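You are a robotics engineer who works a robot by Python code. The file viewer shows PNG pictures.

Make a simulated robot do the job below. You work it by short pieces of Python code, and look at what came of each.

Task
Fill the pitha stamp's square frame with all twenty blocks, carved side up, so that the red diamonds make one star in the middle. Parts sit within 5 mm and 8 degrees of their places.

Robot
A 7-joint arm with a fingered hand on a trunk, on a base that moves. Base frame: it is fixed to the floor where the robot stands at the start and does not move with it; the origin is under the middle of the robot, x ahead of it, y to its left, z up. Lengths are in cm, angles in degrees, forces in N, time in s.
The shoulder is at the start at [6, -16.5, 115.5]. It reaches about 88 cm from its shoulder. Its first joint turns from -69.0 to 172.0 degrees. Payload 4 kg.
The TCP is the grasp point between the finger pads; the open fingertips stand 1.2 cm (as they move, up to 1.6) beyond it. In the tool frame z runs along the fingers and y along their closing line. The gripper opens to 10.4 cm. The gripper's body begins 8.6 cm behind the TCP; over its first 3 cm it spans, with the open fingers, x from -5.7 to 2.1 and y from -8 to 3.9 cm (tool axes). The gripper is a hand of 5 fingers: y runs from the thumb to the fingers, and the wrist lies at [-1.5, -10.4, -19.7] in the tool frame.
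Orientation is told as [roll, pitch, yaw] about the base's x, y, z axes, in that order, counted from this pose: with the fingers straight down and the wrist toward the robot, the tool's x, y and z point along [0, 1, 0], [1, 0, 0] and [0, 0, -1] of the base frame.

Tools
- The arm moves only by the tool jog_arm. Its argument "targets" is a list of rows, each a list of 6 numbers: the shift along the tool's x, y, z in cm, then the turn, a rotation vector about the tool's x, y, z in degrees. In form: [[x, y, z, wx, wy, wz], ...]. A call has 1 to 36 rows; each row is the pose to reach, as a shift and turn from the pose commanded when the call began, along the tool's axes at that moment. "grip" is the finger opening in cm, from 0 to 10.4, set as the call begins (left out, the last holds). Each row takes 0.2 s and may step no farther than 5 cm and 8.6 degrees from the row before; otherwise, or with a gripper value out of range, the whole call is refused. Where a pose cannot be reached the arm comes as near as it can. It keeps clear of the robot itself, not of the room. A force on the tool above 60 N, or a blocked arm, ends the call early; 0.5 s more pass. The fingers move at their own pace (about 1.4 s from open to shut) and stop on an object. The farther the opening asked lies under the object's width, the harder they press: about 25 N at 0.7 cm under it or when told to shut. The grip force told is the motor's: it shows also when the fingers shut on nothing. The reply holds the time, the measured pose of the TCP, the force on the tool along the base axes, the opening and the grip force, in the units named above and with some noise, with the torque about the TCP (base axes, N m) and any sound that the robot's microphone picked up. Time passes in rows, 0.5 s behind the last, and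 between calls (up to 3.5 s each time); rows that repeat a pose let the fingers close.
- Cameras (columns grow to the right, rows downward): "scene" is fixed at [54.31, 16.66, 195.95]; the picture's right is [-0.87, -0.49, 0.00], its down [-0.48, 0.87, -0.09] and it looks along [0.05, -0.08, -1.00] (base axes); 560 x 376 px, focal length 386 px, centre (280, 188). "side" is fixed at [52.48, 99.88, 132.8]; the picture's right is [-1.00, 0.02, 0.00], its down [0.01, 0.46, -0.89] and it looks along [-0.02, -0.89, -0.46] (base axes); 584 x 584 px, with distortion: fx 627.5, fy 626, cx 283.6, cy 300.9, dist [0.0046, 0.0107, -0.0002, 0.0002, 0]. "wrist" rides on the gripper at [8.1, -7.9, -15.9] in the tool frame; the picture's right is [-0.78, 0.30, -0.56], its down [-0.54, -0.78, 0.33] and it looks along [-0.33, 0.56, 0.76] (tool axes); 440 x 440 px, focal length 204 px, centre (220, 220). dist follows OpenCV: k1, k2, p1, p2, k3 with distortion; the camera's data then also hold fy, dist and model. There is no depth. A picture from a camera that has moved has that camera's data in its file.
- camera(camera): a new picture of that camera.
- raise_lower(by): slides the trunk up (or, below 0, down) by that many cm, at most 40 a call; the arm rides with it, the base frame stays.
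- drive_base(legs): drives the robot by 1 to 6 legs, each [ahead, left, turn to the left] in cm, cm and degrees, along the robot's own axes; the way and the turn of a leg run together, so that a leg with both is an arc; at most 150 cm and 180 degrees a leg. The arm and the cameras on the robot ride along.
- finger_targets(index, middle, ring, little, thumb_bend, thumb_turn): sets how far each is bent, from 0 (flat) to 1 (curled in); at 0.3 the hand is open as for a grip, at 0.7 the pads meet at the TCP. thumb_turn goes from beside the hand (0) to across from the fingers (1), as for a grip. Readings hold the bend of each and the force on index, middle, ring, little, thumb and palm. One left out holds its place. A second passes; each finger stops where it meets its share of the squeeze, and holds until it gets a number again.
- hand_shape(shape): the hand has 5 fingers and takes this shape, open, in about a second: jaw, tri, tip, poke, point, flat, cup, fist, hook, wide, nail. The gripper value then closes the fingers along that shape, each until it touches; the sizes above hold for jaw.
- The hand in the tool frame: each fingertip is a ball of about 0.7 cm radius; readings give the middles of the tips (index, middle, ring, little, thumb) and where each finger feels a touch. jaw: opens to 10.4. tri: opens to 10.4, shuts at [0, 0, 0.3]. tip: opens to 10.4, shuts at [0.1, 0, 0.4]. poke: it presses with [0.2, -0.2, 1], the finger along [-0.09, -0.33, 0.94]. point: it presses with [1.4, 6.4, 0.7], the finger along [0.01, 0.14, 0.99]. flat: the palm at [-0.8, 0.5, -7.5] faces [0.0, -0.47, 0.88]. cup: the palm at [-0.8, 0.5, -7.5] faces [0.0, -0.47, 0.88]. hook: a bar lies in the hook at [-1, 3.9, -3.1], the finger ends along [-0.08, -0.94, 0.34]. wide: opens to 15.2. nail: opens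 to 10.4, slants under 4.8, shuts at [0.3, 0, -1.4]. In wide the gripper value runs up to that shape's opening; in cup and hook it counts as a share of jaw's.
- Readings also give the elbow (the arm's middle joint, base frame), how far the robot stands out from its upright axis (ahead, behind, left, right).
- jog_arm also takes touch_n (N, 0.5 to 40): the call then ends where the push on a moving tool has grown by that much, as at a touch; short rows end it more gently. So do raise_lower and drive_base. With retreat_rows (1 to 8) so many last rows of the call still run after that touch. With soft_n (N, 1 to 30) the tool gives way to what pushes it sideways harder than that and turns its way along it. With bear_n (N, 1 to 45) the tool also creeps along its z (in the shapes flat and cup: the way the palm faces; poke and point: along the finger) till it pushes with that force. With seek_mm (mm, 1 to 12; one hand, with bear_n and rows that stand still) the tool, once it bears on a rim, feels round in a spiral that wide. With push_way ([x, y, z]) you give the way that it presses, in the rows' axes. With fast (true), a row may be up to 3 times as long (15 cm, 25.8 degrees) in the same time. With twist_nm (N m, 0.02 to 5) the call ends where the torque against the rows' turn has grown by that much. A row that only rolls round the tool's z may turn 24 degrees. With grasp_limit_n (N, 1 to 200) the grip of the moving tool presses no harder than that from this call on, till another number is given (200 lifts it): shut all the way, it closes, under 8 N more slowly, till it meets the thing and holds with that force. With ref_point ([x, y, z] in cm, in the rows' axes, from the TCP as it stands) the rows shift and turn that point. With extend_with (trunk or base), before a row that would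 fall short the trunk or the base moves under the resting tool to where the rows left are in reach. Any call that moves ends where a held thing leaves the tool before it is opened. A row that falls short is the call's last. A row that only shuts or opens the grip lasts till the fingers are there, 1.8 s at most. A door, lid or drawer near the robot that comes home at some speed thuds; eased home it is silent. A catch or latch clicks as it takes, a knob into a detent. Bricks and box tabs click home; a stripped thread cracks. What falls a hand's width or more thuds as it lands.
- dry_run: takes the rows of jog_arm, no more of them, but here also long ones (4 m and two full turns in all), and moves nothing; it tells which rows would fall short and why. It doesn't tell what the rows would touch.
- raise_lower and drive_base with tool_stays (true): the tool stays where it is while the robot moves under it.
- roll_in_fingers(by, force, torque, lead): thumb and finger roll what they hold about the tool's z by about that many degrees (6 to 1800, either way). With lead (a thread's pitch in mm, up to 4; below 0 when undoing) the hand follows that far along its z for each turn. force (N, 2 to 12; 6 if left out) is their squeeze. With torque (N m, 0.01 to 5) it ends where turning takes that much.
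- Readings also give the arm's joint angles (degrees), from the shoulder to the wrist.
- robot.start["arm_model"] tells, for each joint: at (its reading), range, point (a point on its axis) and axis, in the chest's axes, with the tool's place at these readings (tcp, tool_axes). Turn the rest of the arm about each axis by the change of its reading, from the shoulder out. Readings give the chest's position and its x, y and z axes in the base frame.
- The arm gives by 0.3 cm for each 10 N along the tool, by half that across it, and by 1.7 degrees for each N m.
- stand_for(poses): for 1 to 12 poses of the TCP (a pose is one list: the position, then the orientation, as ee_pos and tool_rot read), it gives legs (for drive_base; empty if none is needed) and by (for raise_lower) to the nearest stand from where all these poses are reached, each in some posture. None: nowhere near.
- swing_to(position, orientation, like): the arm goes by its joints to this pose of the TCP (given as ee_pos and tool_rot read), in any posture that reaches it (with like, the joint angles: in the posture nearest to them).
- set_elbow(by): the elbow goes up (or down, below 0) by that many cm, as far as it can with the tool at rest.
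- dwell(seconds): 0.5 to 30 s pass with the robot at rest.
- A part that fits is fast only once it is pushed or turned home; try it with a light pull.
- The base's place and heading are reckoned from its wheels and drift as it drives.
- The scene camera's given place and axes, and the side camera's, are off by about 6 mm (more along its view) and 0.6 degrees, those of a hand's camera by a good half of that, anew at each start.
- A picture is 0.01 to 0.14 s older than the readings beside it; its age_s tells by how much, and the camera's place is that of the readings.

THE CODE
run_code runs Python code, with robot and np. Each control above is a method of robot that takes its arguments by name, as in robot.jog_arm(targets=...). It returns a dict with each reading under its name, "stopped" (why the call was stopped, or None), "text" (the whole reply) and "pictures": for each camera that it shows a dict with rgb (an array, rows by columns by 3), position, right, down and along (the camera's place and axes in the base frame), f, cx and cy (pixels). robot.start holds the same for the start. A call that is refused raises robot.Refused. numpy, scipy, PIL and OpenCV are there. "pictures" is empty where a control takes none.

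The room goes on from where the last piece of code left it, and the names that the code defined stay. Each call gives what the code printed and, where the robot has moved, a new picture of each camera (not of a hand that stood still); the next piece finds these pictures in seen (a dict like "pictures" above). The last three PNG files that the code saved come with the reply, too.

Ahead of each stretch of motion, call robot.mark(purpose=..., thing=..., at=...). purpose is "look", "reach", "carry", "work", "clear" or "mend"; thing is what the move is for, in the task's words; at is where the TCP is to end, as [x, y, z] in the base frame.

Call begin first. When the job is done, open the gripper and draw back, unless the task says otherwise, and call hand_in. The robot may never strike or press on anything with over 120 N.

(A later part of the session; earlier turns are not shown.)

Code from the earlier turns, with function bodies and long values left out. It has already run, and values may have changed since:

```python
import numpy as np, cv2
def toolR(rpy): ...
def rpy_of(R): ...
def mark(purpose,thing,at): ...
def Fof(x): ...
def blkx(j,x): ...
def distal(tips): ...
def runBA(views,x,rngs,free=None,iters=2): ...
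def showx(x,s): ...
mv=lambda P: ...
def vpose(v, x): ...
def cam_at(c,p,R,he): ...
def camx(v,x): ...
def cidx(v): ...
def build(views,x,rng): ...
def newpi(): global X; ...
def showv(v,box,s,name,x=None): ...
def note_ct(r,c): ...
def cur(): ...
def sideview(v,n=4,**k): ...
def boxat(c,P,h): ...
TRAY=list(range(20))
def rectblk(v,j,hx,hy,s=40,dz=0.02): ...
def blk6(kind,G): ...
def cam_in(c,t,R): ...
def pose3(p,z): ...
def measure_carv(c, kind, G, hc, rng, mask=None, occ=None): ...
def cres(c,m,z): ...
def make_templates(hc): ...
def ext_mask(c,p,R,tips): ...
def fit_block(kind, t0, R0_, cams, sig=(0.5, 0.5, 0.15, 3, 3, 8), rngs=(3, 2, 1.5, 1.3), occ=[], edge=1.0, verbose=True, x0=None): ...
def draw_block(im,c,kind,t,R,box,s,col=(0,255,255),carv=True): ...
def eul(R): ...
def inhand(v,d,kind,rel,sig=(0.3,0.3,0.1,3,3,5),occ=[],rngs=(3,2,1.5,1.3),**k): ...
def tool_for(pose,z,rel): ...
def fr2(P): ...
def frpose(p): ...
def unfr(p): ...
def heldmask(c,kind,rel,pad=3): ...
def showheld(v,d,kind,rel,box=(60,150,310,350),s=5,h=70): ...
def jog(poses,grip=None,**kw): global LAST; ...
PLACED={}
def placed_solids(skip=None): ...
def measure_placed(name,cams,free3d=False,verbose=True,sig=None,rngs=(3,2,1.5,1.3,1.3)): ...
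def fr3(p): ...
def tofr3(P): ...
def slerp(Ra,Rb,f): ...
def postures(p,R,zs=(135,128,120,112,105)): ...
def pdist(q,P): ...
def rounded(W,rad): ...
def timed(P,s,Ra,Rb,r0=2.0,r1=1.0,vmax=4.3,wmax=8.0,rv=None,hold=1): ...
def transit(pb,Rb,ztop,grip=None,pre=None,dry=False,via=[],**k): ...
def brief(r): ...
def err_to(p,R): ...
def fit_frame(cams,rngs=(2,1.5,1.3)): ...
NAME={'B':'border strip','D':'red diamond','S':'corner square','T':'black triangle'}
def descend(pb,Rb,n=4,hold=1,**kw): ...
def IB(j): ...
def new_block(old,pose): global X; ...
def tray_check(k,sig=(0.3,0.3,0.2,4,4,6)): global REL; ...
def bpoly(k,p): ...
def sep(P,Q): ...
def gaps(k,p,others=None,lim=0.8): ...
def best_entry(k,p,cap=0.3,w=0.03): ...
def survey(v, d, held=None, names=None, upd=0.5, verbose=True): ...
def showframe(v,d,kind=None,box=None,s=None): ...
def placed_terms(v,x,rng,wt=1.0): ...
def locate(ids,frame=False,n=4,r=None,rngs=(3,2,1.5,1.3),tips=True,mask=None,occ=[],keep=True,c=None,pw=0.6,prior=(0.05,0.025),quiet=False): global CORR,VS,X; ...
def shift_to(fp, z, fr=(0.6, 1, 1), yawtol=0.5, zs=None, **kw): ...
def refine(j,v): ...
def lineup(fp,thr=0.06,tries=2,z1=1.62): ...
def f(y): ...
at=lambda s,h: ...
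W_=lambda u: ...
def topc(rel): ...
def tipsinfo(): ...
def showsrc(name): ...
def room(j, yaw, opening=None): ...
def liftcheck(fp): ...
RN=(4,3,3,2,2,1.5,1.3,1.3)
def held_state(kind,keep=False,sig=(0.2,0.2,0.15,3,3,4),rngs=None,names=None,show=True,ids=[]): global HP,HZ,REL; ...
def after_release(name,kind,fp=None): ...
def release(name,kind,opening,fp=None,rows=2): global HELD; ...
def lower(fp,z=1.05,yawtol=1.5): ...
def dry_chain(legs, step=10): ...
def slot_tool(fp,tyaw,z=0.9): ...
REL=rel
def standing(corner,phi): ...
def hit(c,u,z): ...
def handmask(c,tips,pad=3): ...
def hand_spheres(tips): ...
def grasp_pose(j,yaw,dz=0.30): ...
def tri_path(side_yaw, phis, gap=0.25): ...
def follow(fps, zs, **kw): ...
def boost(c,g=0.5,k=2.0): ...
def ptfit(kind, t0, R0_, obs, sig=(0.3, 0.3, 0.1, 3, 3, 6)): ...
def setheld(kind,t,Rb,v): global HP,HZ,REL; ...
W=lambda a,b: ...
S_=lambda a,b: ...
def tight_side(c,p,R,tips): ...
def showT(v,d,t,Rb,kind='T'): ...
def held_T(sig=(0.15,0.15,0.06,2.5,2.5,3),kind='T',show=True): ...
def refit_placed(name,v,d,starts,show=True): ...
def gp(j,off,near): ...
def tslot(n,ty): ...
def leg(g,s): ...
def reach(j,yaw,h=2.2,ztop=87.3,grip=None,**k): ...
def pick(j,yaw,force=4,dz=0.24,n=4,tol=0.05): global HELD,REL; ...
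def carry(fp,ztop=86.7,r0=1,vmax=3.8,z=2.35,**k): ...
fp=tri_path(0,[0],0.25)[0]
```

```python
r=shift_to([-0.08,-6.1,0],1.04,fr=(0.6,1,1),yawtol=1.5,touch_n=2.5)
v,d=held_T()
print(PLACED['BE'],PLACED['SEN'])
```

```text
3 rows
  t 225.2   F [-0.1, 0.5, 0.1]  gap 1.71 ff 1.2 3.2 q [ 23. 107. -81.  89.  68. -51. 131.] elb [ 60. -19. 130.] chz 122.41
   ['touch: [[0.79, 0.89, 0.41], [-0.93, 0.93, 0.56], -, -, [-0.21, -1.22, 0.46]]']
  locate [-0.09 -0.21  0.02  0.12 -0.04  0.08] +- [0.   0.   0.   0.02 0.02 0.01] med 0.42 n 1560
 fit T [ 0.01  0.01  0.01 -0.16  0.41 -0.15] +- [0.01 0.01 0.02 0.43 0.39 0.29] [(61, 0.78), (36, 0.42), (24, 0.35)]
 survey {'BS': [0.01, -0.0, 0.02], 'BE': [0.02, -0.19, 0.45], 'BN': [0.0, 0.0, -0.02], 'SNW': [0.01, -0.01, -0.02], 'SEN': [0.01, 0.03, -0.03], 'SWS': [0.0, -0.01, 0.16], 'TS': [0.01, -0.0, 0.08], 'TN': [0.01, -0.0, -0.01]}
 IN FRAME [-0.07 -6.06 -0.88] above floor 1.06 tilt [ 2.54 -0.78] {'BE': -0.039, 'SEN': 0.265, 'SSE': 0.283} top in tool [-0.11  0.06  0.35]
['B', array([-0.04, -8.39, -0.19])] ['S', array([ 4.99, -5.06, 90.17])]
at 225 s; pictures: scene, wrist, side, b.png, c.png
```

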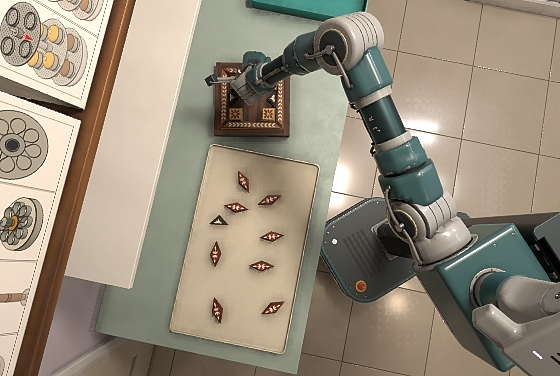

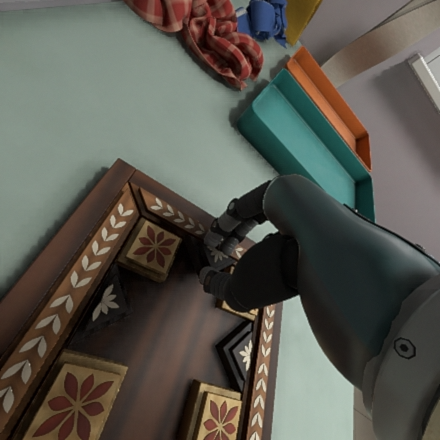

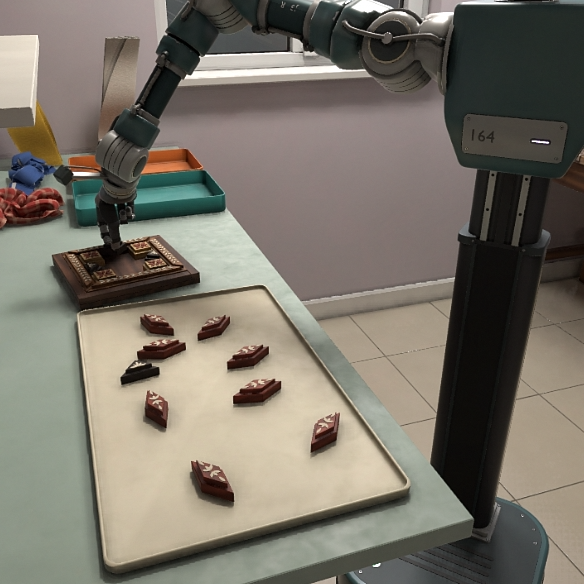

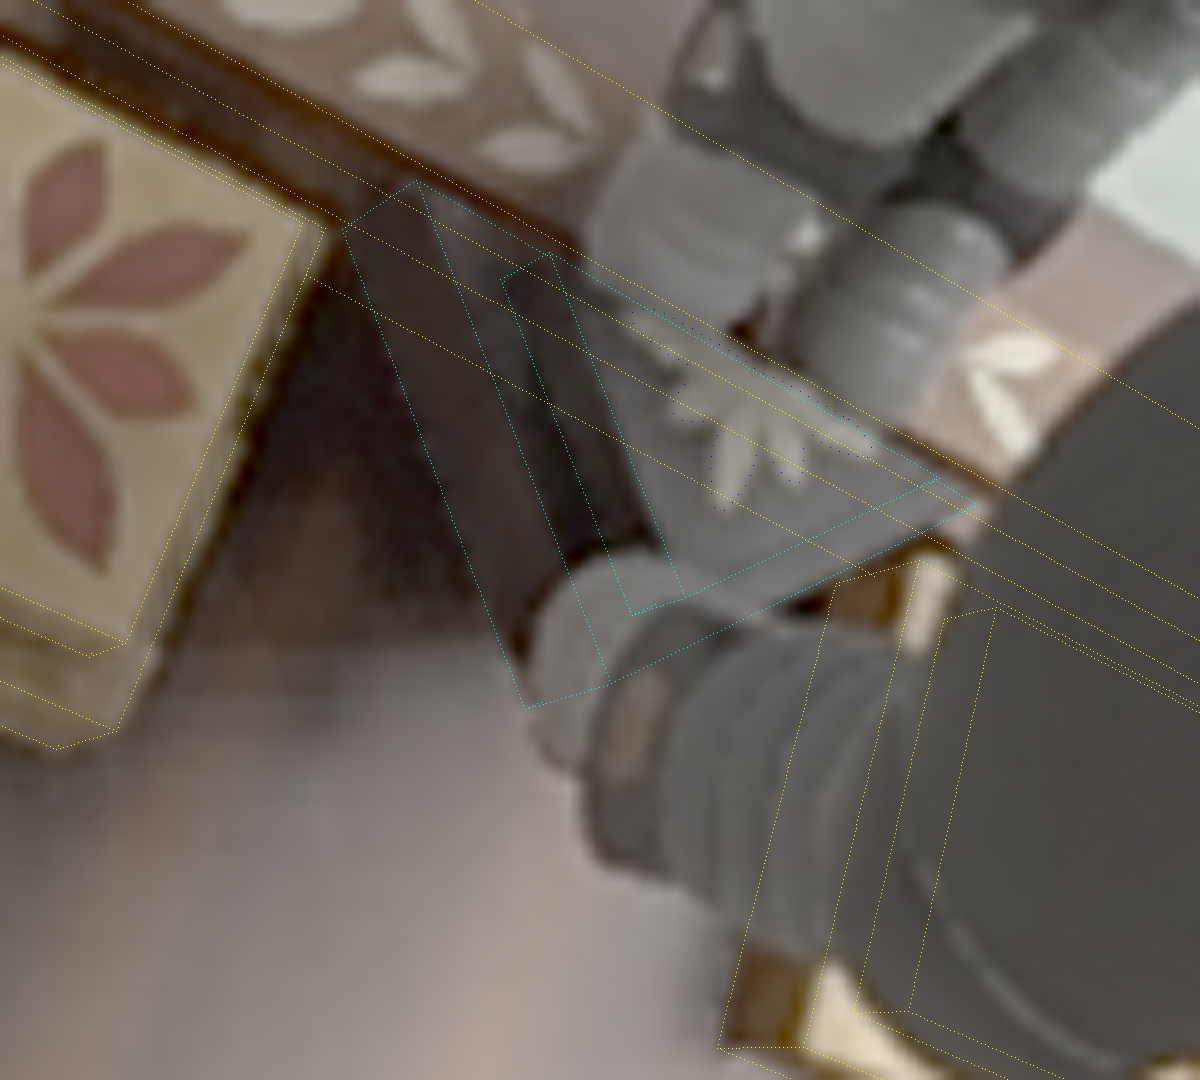

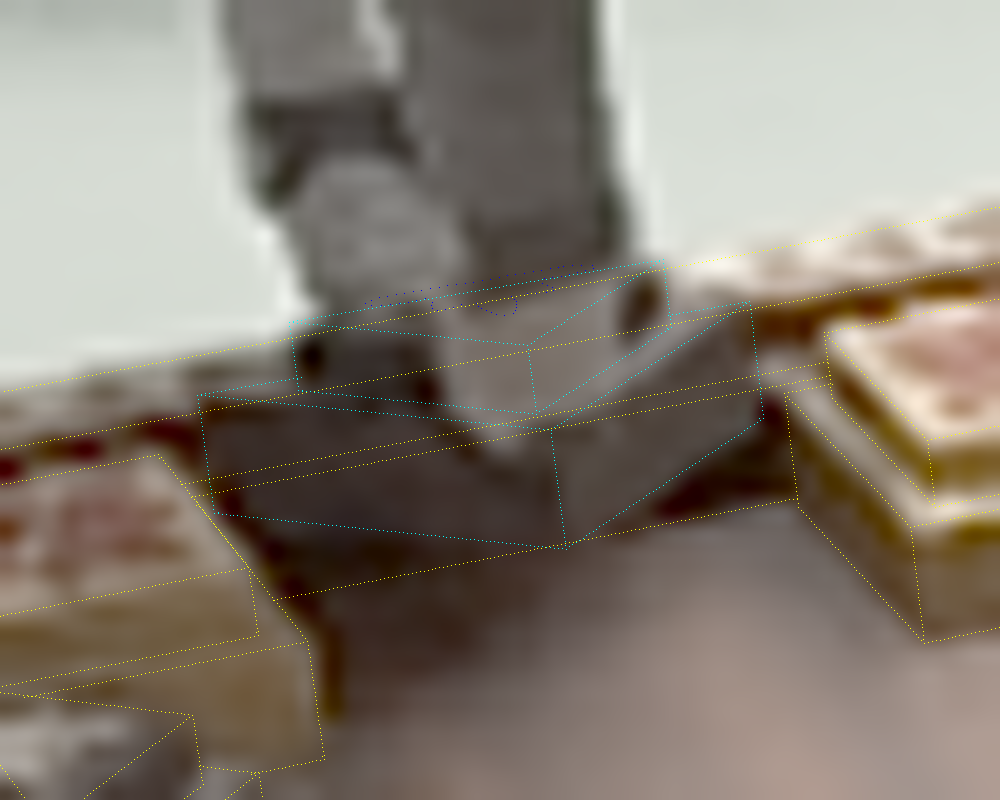

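```python
PLACED['BE'][1]=np.array([-0.03,-8.46,0.05])
v,d=release('TE','T',2.6)
refit_placed('TE',v,d,[[-0.07,-6.05,0],[-0.07,-5.85,0],[0.1,-5.9,3],[-0.2,-5.9,-3]])
```

```text
2 rows
  t 226.6   F [0.9, 0.4, -0.1] [0.04, 0.24, 0.14] gap 2.52 ff 0.1 0.0 q [ 23. 107. -81.  89.  68. -51. 131.] elb [ 60. -19. 130.] chz 122.41
  locate [-0.09 -0.22  0.01  0.11 -0.02  0.09] +- [0.   0.   0.   0.02 0.01 0.01] med 0.37 n 1635
 fit T [-0.02 -0.03 -0.06 -0.15  1.17 -0.22] +- [0.02 0.01 0.03 0.68 0.49 0.28] [(66, 0.45), (67, 0.63), (29, 0.17)]
 PLACED TE [-0.21 -5.97 -0.91] free fit: z -0.06 tilt [-0.15  1.17] {'BE': 0.119, 'SEN': 0.339, 'SSE': 0.116}
 survey {'BS': [0.01, 0.0, 0.01], 'BE': [0.0, -0.02, 0.01], 'BN': [0.0, 0.0, -0.01], 'SNW': [0.01, -0.01, 0.02], 'SEN': [0.0, 0.02, -0.09], 'SWS': [0.01, -0.0, 0.02], 'TS': [0.01, -0.0, 0.04], 'TN': [0.0, -0.0, -0.14]}
  start [-0.07, -6.05, 0] -> [-0.2  -5.98 -0.73] score 110.8
  start [-0.07, -5.85, 0] -> [-0.19 -5.98 -0.73] score 110.7
  start [0.1, -5.9, 3] -> [-0.1  -6.03  1.79] score 82.2
  start [-0.2, -5.9, -3] -> [-0.2  -5.98 -0.74] score 110.7
 PLACED TE [-0.2  -5.98 -0.73] {'BE': 0.128, 'SEN': 0.324, 'SSE': 0.14}
at 227 s; pictures: scene, wrist, side, b.png, c.png
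```

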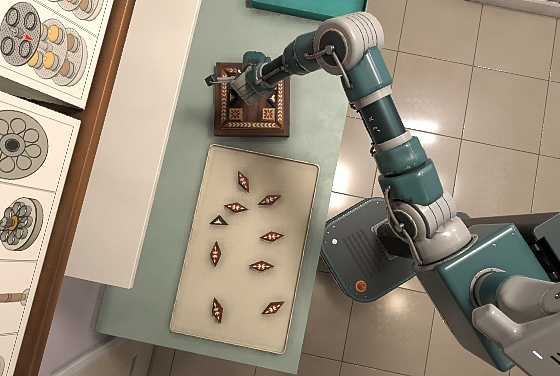

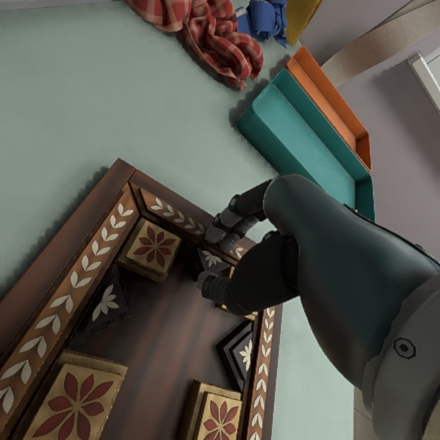

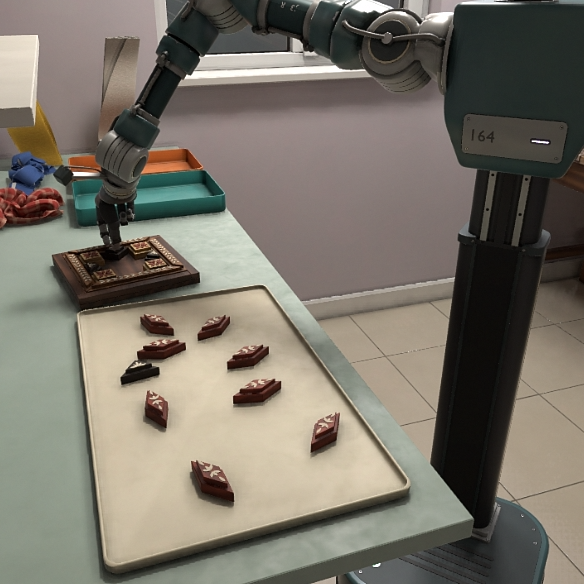

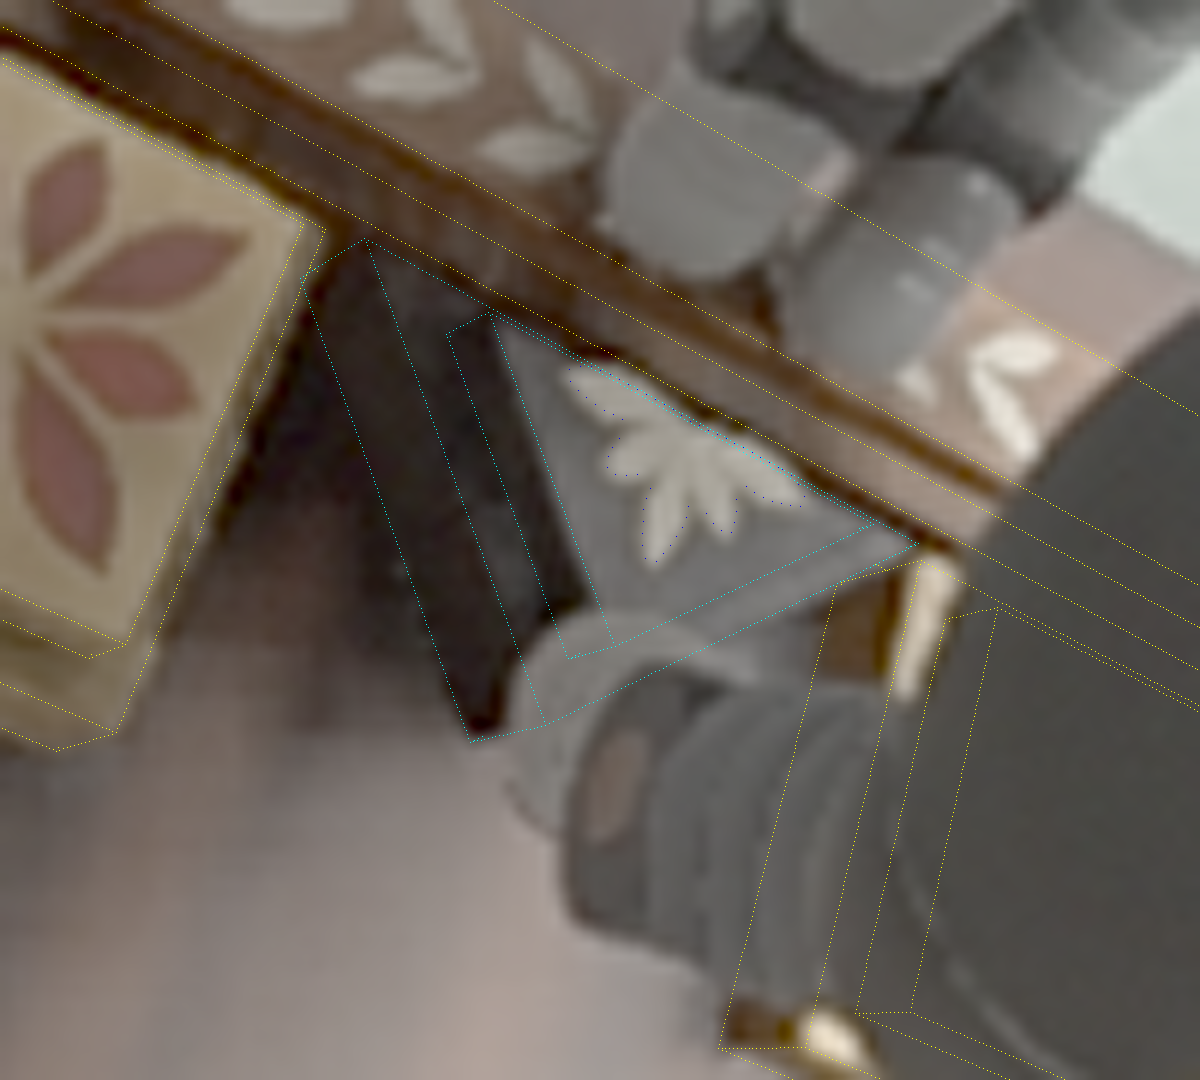

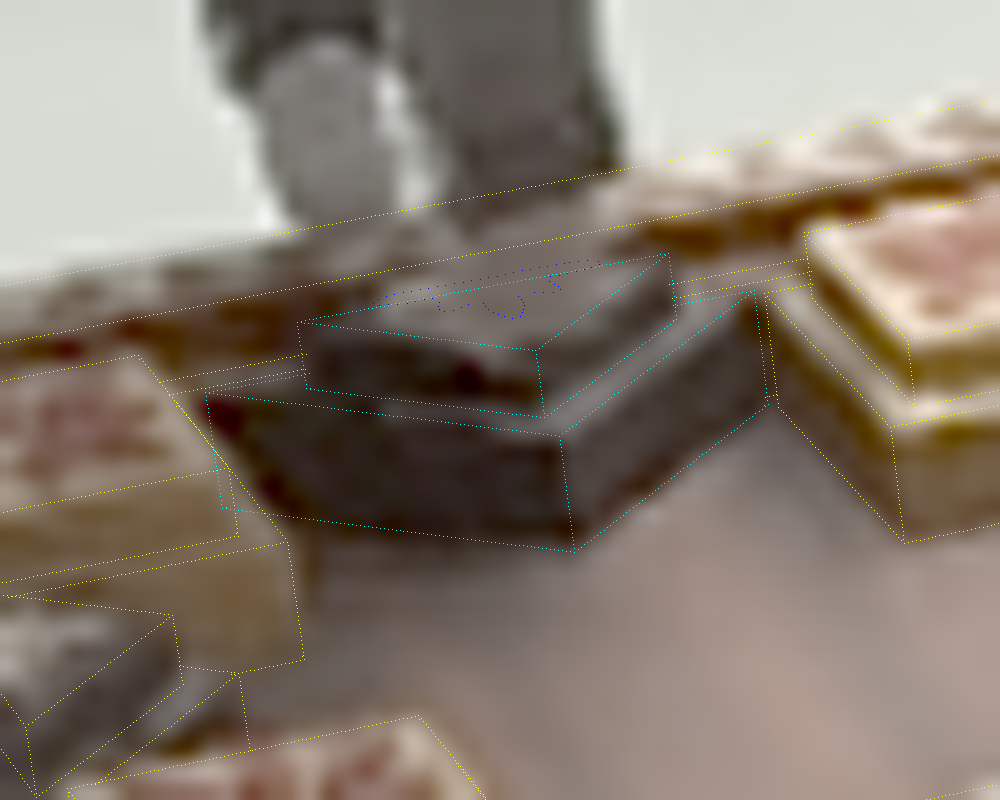

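```python
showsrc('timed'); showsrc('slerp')
pg,Rg=grasp_pose(24,116); print(rpy_of(cur()[1]),rpy_of(Rg))
poses=transit(pg+[0,0,2.2],Rg,87.3,dry=True)
for p,R in poses: print(np.round(p,1),np.round(rpy_of(R),1))
```

```text
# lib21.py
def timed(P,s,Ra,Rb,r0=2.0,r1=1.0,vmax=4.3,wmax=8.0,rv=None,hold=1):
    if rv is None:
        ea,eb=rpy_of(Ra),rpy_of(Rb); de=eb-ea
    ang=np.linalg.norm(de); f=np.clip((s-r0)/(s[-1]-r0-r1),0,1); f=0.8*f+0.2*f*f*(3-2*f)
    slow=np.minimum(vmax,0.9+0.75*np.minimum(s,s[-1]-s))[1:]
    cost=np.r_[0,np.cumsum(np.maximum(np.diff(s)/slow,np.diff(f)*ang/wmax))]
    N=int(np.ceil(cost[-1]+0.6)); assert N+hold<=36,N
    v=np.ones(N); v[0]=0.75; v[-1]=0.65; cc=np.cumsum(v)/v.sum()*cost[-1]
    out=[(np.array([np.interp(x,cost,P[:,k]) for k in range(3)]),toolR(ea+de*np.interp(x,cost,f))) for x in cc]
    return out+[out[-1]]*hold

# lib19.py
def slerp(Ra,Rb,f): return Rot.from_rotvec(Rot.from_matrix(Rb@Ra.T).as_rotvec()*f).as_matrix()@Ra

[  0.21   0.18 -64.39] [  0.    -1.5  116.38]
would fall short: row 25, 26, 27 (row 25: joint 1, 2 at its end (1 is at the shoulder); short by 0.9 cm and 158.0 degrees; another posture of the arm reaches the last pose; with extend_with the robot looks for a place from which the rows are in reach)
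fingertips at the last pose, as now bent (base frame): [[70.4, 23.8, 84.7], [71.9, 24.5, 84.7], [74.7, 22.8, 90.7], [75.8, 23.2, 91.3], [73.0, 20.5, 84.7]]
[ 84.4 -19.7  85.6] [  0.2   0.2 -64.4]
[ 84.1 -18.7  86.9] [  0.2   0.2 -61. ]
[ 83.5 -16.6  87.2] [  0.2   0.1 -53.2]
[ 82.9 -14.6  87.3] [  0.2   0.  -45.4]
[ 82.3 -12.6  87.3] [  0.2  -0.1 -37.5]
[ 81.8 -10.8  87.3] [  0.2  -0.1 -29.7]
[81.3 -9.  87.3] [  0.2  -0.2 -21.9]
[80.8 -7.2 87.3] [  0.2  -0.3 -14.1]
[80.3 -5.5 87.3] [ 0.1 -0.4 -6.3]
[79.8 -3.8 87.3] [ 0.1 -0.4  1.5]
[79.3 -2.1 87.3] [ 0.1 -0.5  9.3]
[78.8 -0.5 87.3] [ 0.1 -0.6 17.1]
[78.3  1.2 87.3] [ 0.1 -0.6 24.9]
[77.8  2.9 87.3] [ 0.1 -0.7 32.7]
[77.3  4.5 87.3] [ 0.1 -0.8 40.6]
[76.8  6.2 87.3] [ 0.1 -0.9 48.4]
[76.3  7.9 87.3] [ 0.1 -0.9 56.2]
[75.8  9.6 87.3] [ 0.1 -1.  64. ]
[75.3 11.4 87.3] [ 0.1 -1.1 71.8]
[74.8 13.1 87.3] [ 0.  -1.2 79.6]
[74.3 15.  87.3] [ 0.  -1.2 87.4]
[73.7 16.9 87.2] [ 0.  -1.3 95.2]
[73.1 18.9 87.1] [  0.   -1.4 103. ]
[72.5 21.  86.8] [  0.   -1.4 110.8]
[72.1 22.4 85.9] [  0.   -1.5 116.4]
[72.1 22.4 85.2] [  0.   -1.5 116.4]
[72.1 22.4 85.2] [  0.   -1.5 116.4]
at 227 s; pictures: scene, wrist, side
```

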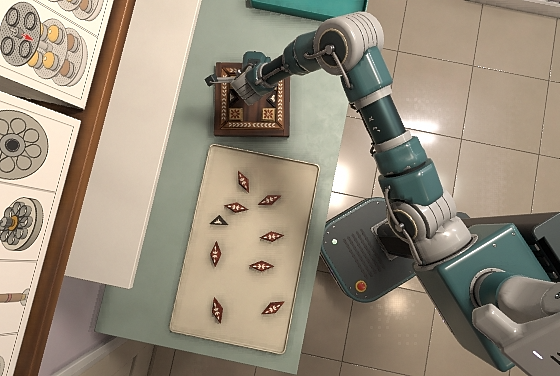

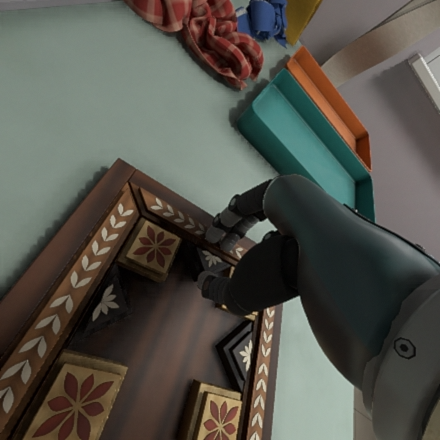

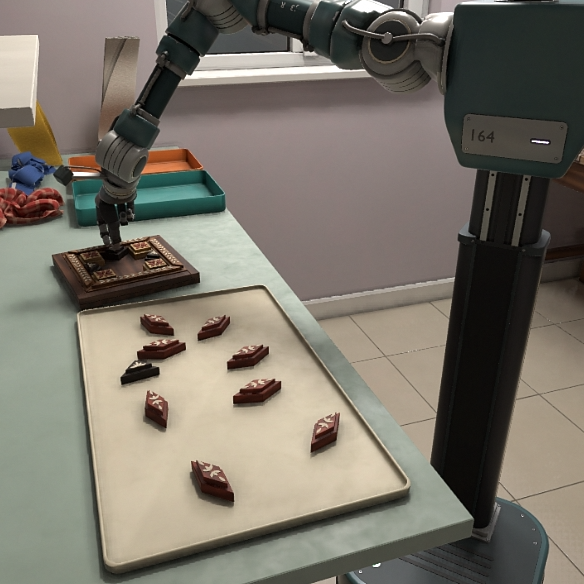

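```python
pg,Rg=grasp_pose(24,116); Rh=toolR(rpy_of(Rg)-[0,0,3]); ph=pg+[0,0,2.2]
mark('reach',NAME['T'],pg)
transit(ph,Rh,87.3)
v=locate(TRAY,frame=False,occ=placed_solids(),rngs=RN); err_to(ph,Rh); refine(24,v)
```

```text
27 rows
  t 232.3   F [0.8, -0.1, -0.2]  gap 2.52 ff 0.1 0.1 q [-58. 107.  15.  90. -20.  33.  86.] elb [ 66.  -7. 127.] chz 122.71
  locate [-0.09  0.1   0.08  0.03  0.01  0.03] +- [0.   0.   0.   0.01 0.01 0.01] med 0.66 n 1111
  error in tool axes [0.05 0.11 0.09] [0.41 0.02 0.05]
  refine 24 [-0.01  0.01  0.34]
at 232 s; pictures: scene, wrist, side
```

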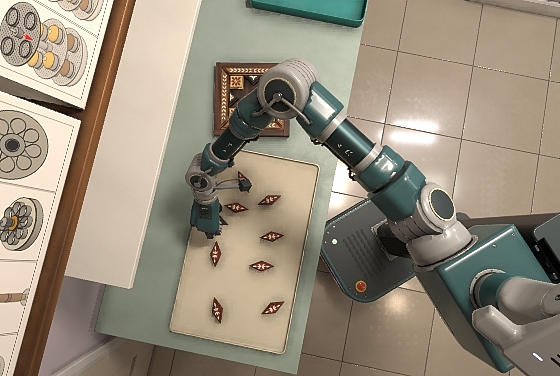

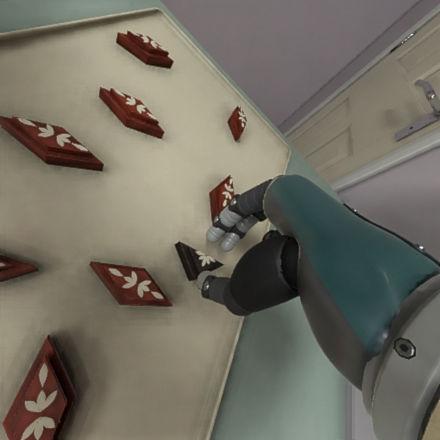

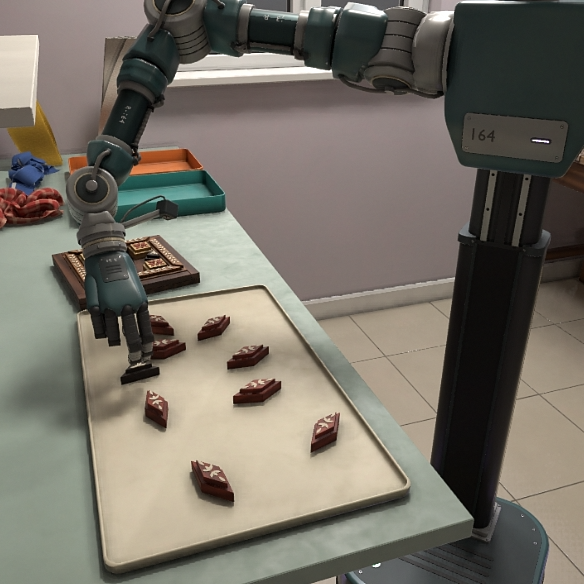

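```python
pg,Rg=grasp_pose(24,116,0.26)
for ph_ in (-20,0):
    fps=tri_path(180,[ph_],0.3); print(fps[0],gaps('T',fps[0]))
a=slot_tool(tri_path(180,[-20],0.3)[0],70,2.3); b=slot_tool([0,6.0,180],90,1.0)
print(dry_chain([(pg,Rg),(pg+[0,0,3.7],Rg),a,b]))
print(PLACED['SNW'],PLACED['SWS'],PLACED['BW'])
```

```text
[ -0.36   4.87 160.  ] {'BW': 0.304, 'SNW': 0.263, 'SWS': 0.243}
[  0.04   5.77 180.  ] {'BW': 0.304, 'SNW': 0.073, 'SWS': 0.072}
(7, 'every row is in reach')
['S', array([ 5.02,  5.1 , 90.55])] ['S', array([-4.94,  4.97, 89.35])] ['B', array([ -0.08,   8.41, 180.05])]
at 232 s; pictures: scene, wrist, side
```

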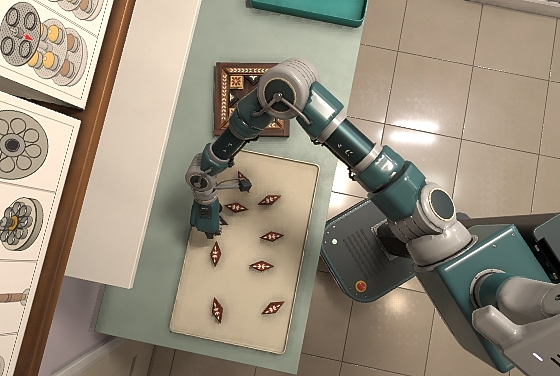

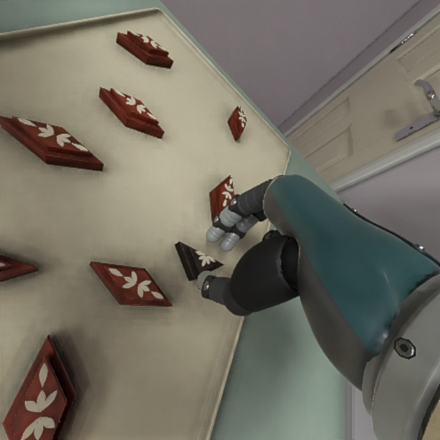

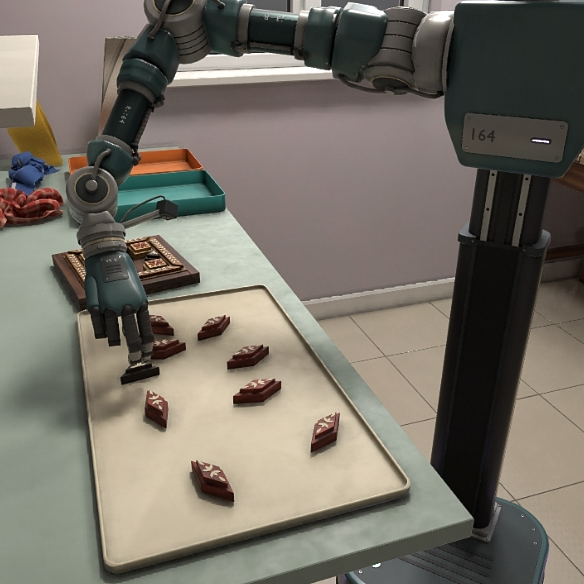

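```python
v,d=pick(24,116,force=3.5,dz=0.26)
print(topc(REL))
```

```text
5 rows
  t 234.2   F [-0.6, -0.7, 0.0]  gap 3.02 ff 0.0 0.0 q [-66. 110.  18.  86. -10.  34.  74.] elb [ 66.  -5. 126.] chz 122.7
  locate [ 0.    0.02 -0.02 -0.03 -0.07  0.  ] +- [0.   0.   0.   0.01 0.01 0.01] med 0.63 n 1122
  error in tool axes [0.   0.02 0.11] [-0.16  0.04 -0.04]
  open tips [[0.89, 2.31, 0.46], [-0.76, 2.3, 0.42], [0.0, -2.41, 0.33]]
7 rows
  t 235.9   F [-0.6, -0.5, 1.2] [0.03, -0.11, 1.2] gap 1.42 ff 2.1 4.3 q [-63. 110.  15.  86.  -9.  34.  73.] elb [ 66.  -5. 126.] chz 122.34
   ['touch: [[0.92, 0.8, 0.48], [-0.8, 1.02, 0.77], -, -, [-0.16, -1.36, 0.45]]']
  locate [-0.08  0.11  0.07  0.01  0.01  0.03] +- [0.   0.   0.   0.01 0.01 0.01] med 0.66 n 1051
  error in tool axes [ 0.09 -0.06 -0.1 ] [-0.16 -0.02 -0.03]
 fit T [-0.04  0.24 -0.01 -1.78  0.7   2.55] +- [0.01 0.01 0.01 0.42 0.28 0.27] [(47, 0.22), (25, 0.38), (33, 0.29)]
 block at [72.18 22.41 80.62] [  -1.77    0.74 -150.81]  top centre in tool [-0.13 -0.03  0.38]
[2.1, 2.2, 0.0, 0.0, 4.3, 0.1] 4.1 [[0.93, 1.33, 0.4], [-0.96, 1.36, 0.36], [-0.01, -1.64, 0.38]]
[-0.13 -0.03  0.38]
at 236 s; pictures: scene, wrist, side, b.png, c.png
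```

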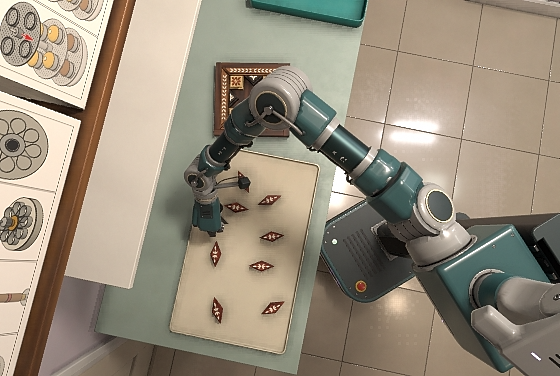

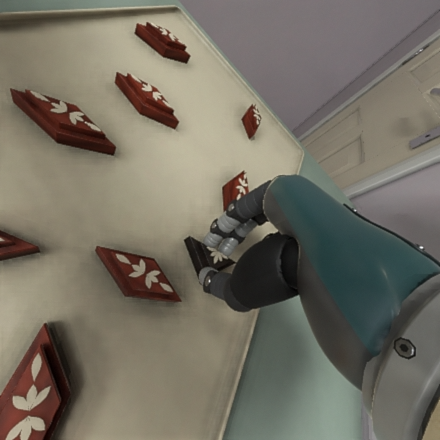

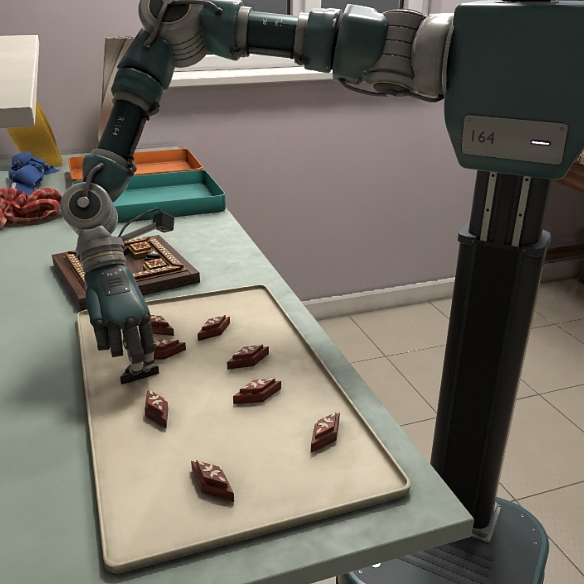

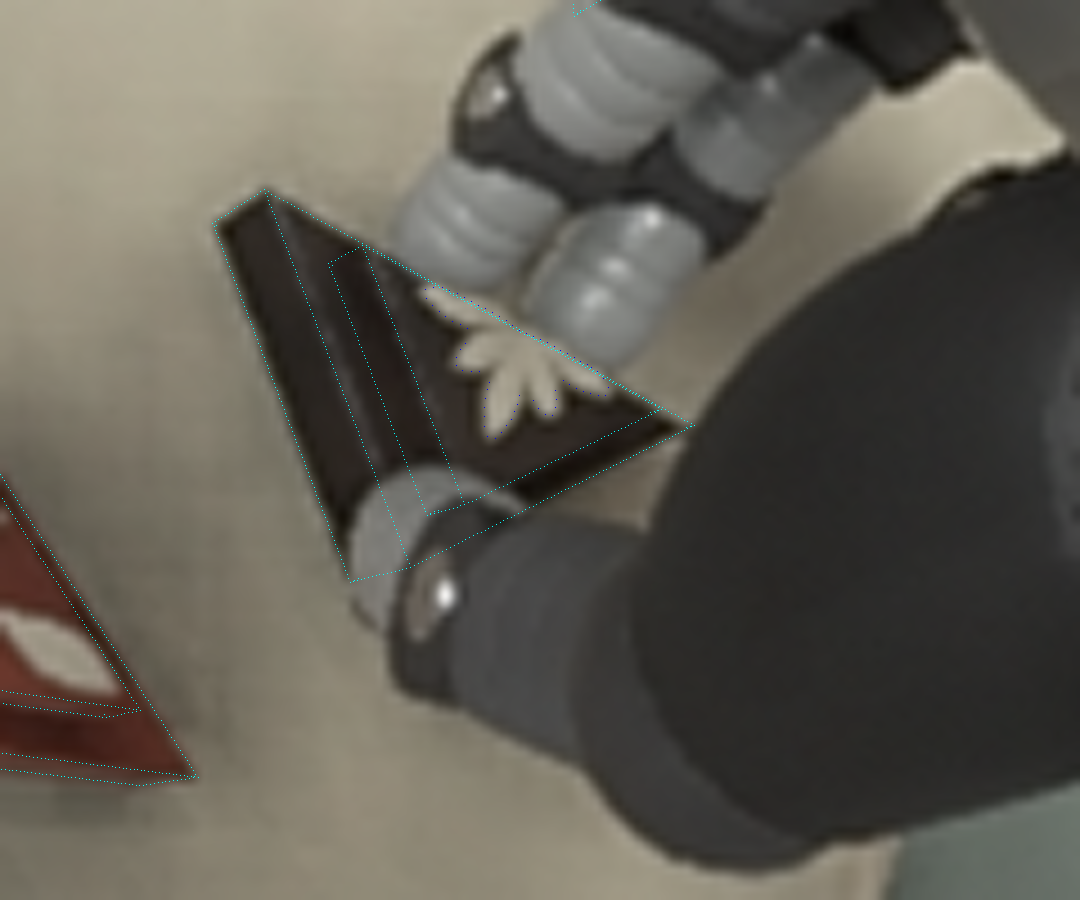

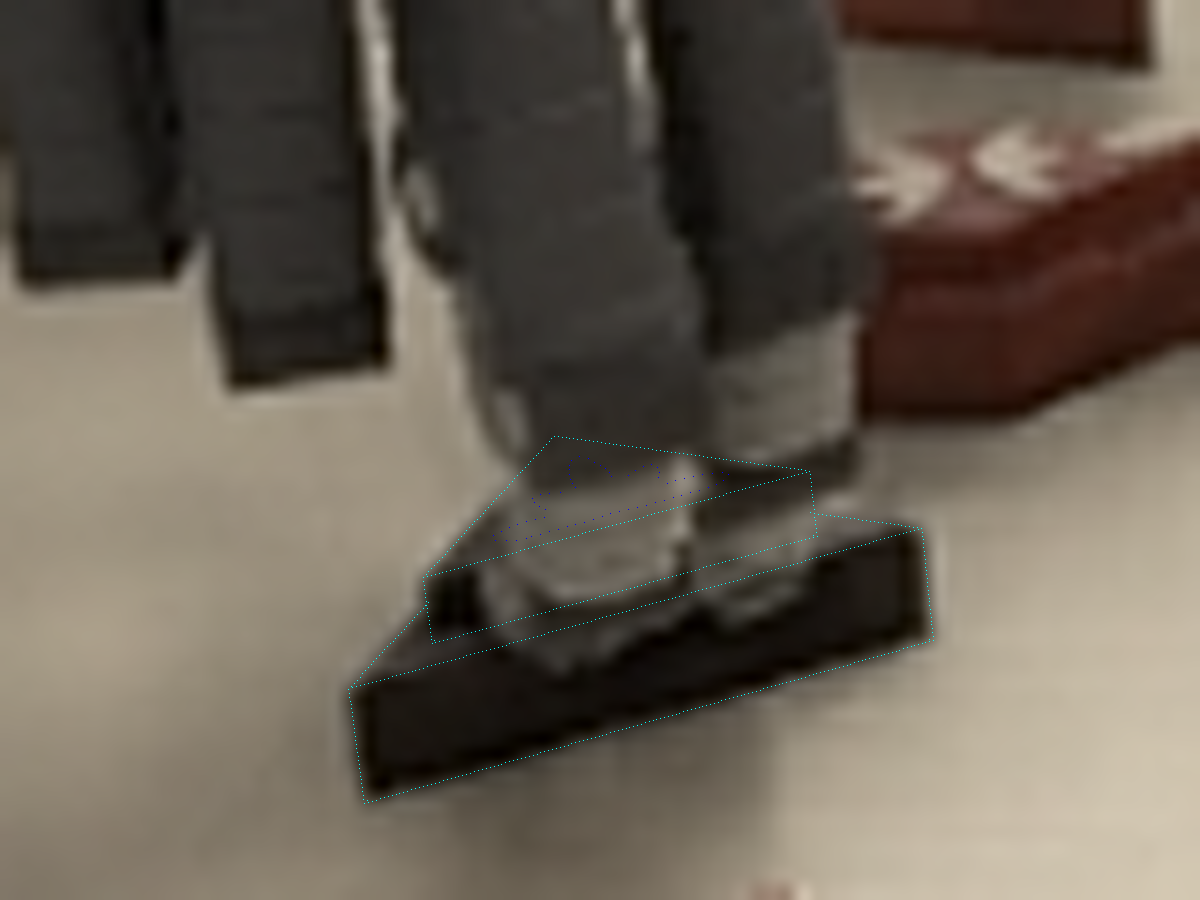

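```python
fp=tri_path(180,[-20],0.35)[0]
ok=liftcheck(fp)
```

```text
3 rows
  t 236.8   F [0.0, -0.6, 0.7]  gap 1.37 ff 1.8 3.9 q [-59. 110.  12.  88. -10.  35.  75.] elb [ 66.  -6. 127.] chz 122.34
   ['touch: [[0.88, 0.86, 0.52], [-1.08, 1.11, 0.86], -, -, [-0.23, -1.18, 0.58]]']
  locate [ 0.02  0.06 -0.07 -0.01 -0.    0.04] +- [0.   0.   0.01 0.01 0.02 0.01] med 0.56 n 1013
 fit T [-0.01  0.02 -0.02 -0.67 -0.26  1.07] +- [0.01 0.01 0.01 0.47 0.3  0.28] [(47, 0.21), (24, 0.48), (31, 0.27)]
 block at [72.24 22.45 81.97] [  -2.5     0.56 -149.71]  top centre in tool [-0.15 -0.05  0.39]
 lift: slid 0.02 turned [-0.64  0.28 -1.08] OK
at 237 s; pictures: scene, wrist, side, b.png, c.png
```

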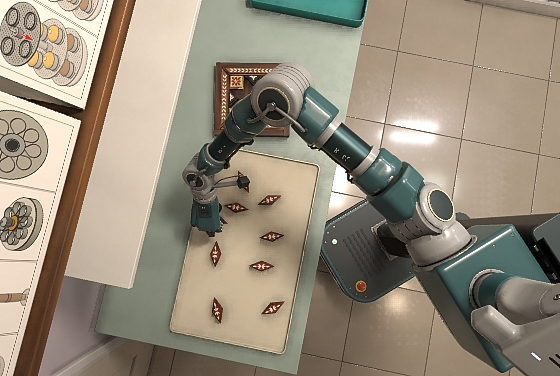

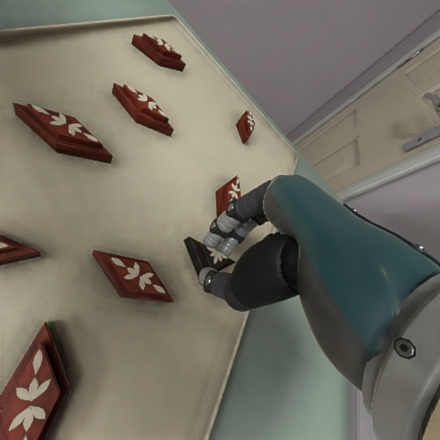

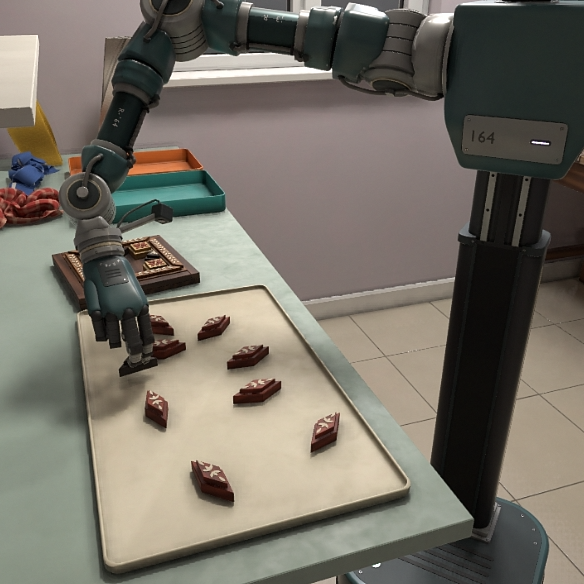

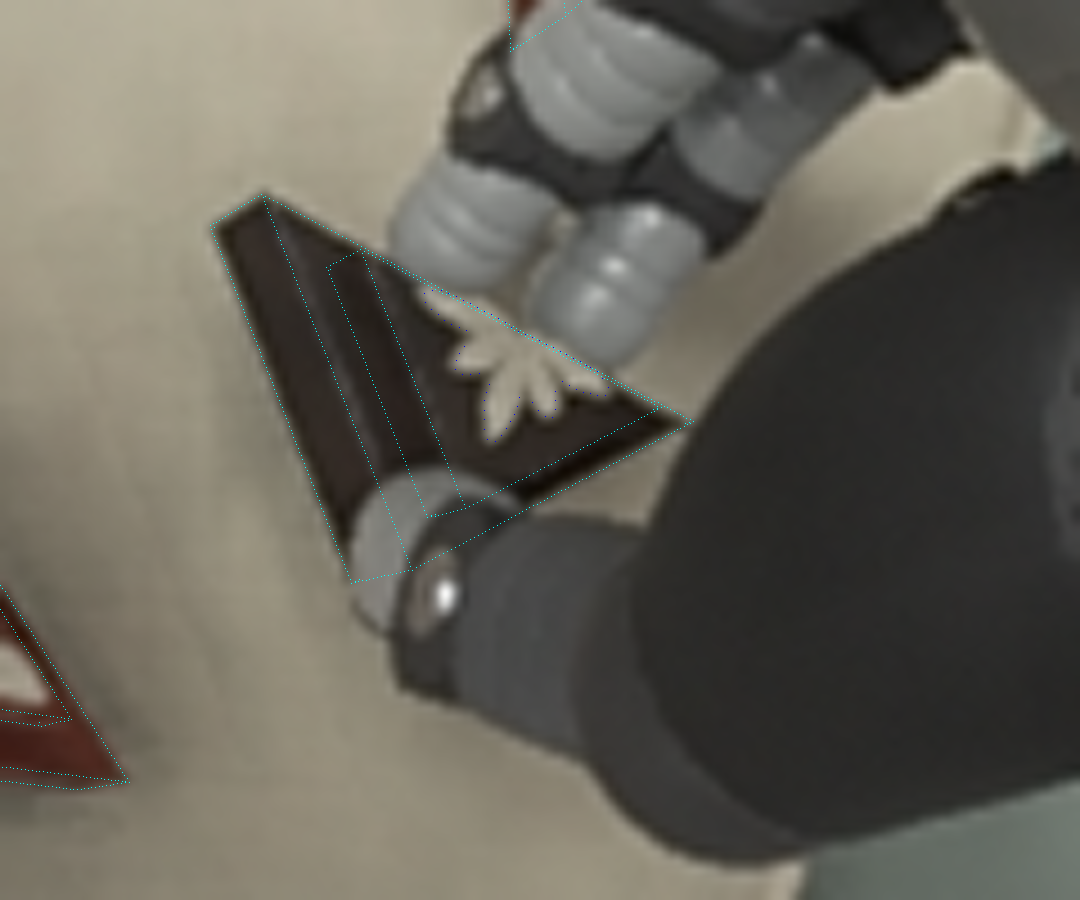

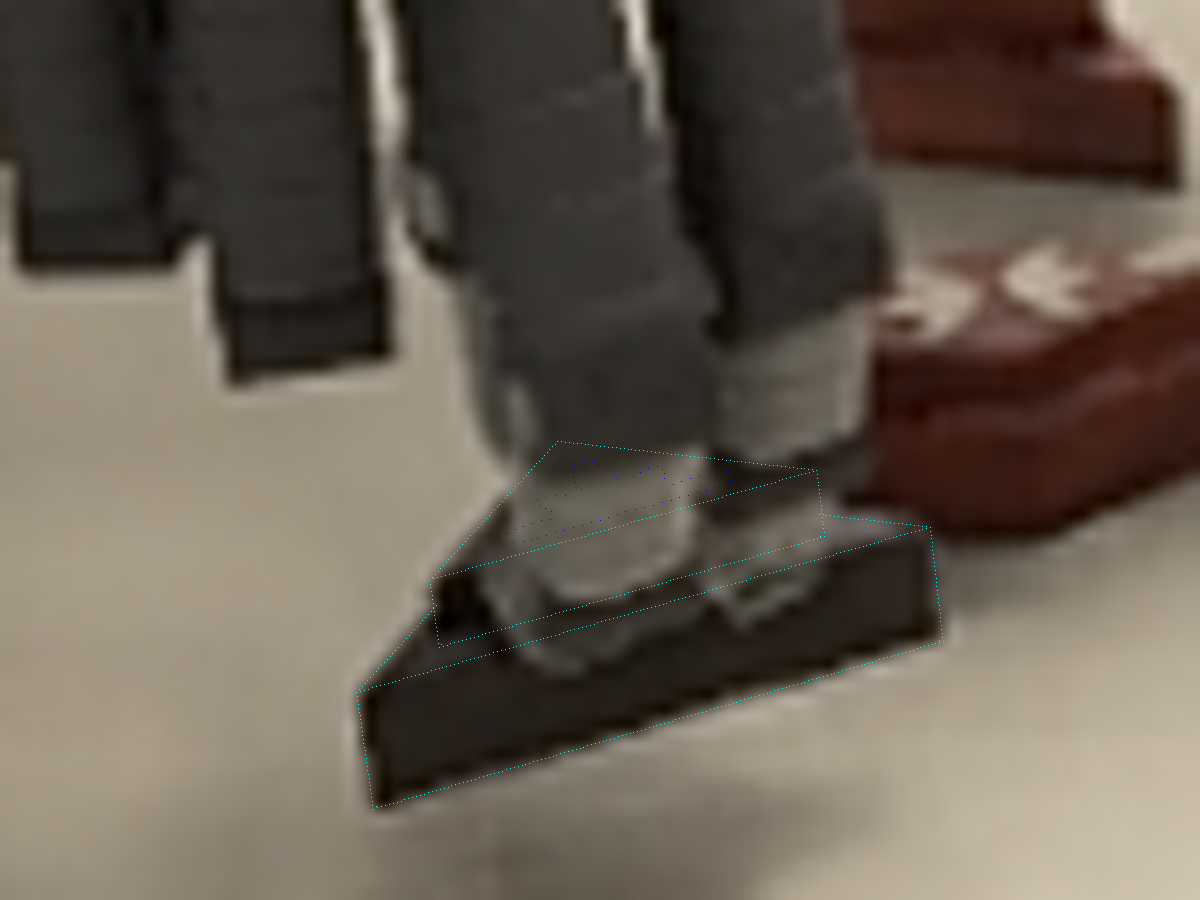

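```python
v,d=carry(fp)
```

```text
13 rows
  t 240.2   F [0.8, 0.4, -1.0]  gap 1.36 ff 1.7 3.6 q [  6. 108. -81.  75.  21.  55.  45.] elb [ 61. -17. 131.] chz 122.42
   ['touch: [[0.86, 0.87, 0.38], [-1.03, 1.05, 0.82], -, -, [-0.33, -1.22, 0.38]]']
   [1.7, 2.0, 0.0, 0.0, 3.6, 0.0]
  locate [-0.04  0.01 -0.08  0.1   0.    0.08] +- [0.   0.   0.   0.02 0.01 0.01] med 0.36 n 1969
 fit T [-0.03  0.01 -0.02 -0.38 -0.9   1.4 ] +- [0.01 0.01 0.02 0.49 0.36 0.29] [(57, 0.54), (33, 0.81), (25, 0.12)]
 survey {'BS': [0.02, 0.01, -0.06], 'BE': [0.0, -0.01, -0.04], 'BN': [-0.01, 0.01, -0.02], 'BW': [0.02, -0.0, -0.04], 'SEN': [-0.03, 0.01, 0.09], 'SWS': [0.0, 0.01, -0.13], 'SSE': [0.01, 0.0, -0.11], 'TS': [0.02, -0.01, -0.09], 'TE': [-0.02, 0.03, -0.26]}
 IN FRAME [ -0.26   4.61 161.49] above floor 2.26 tilt [-0.33 -0.84] {'BW': 0.622, 'SNW': 0.171, 'SWS': 0.288} top in tool [-0.18 -0.05  0.41]
at 240 s; pictures: scene, wrist, side, b.png, c.png
```

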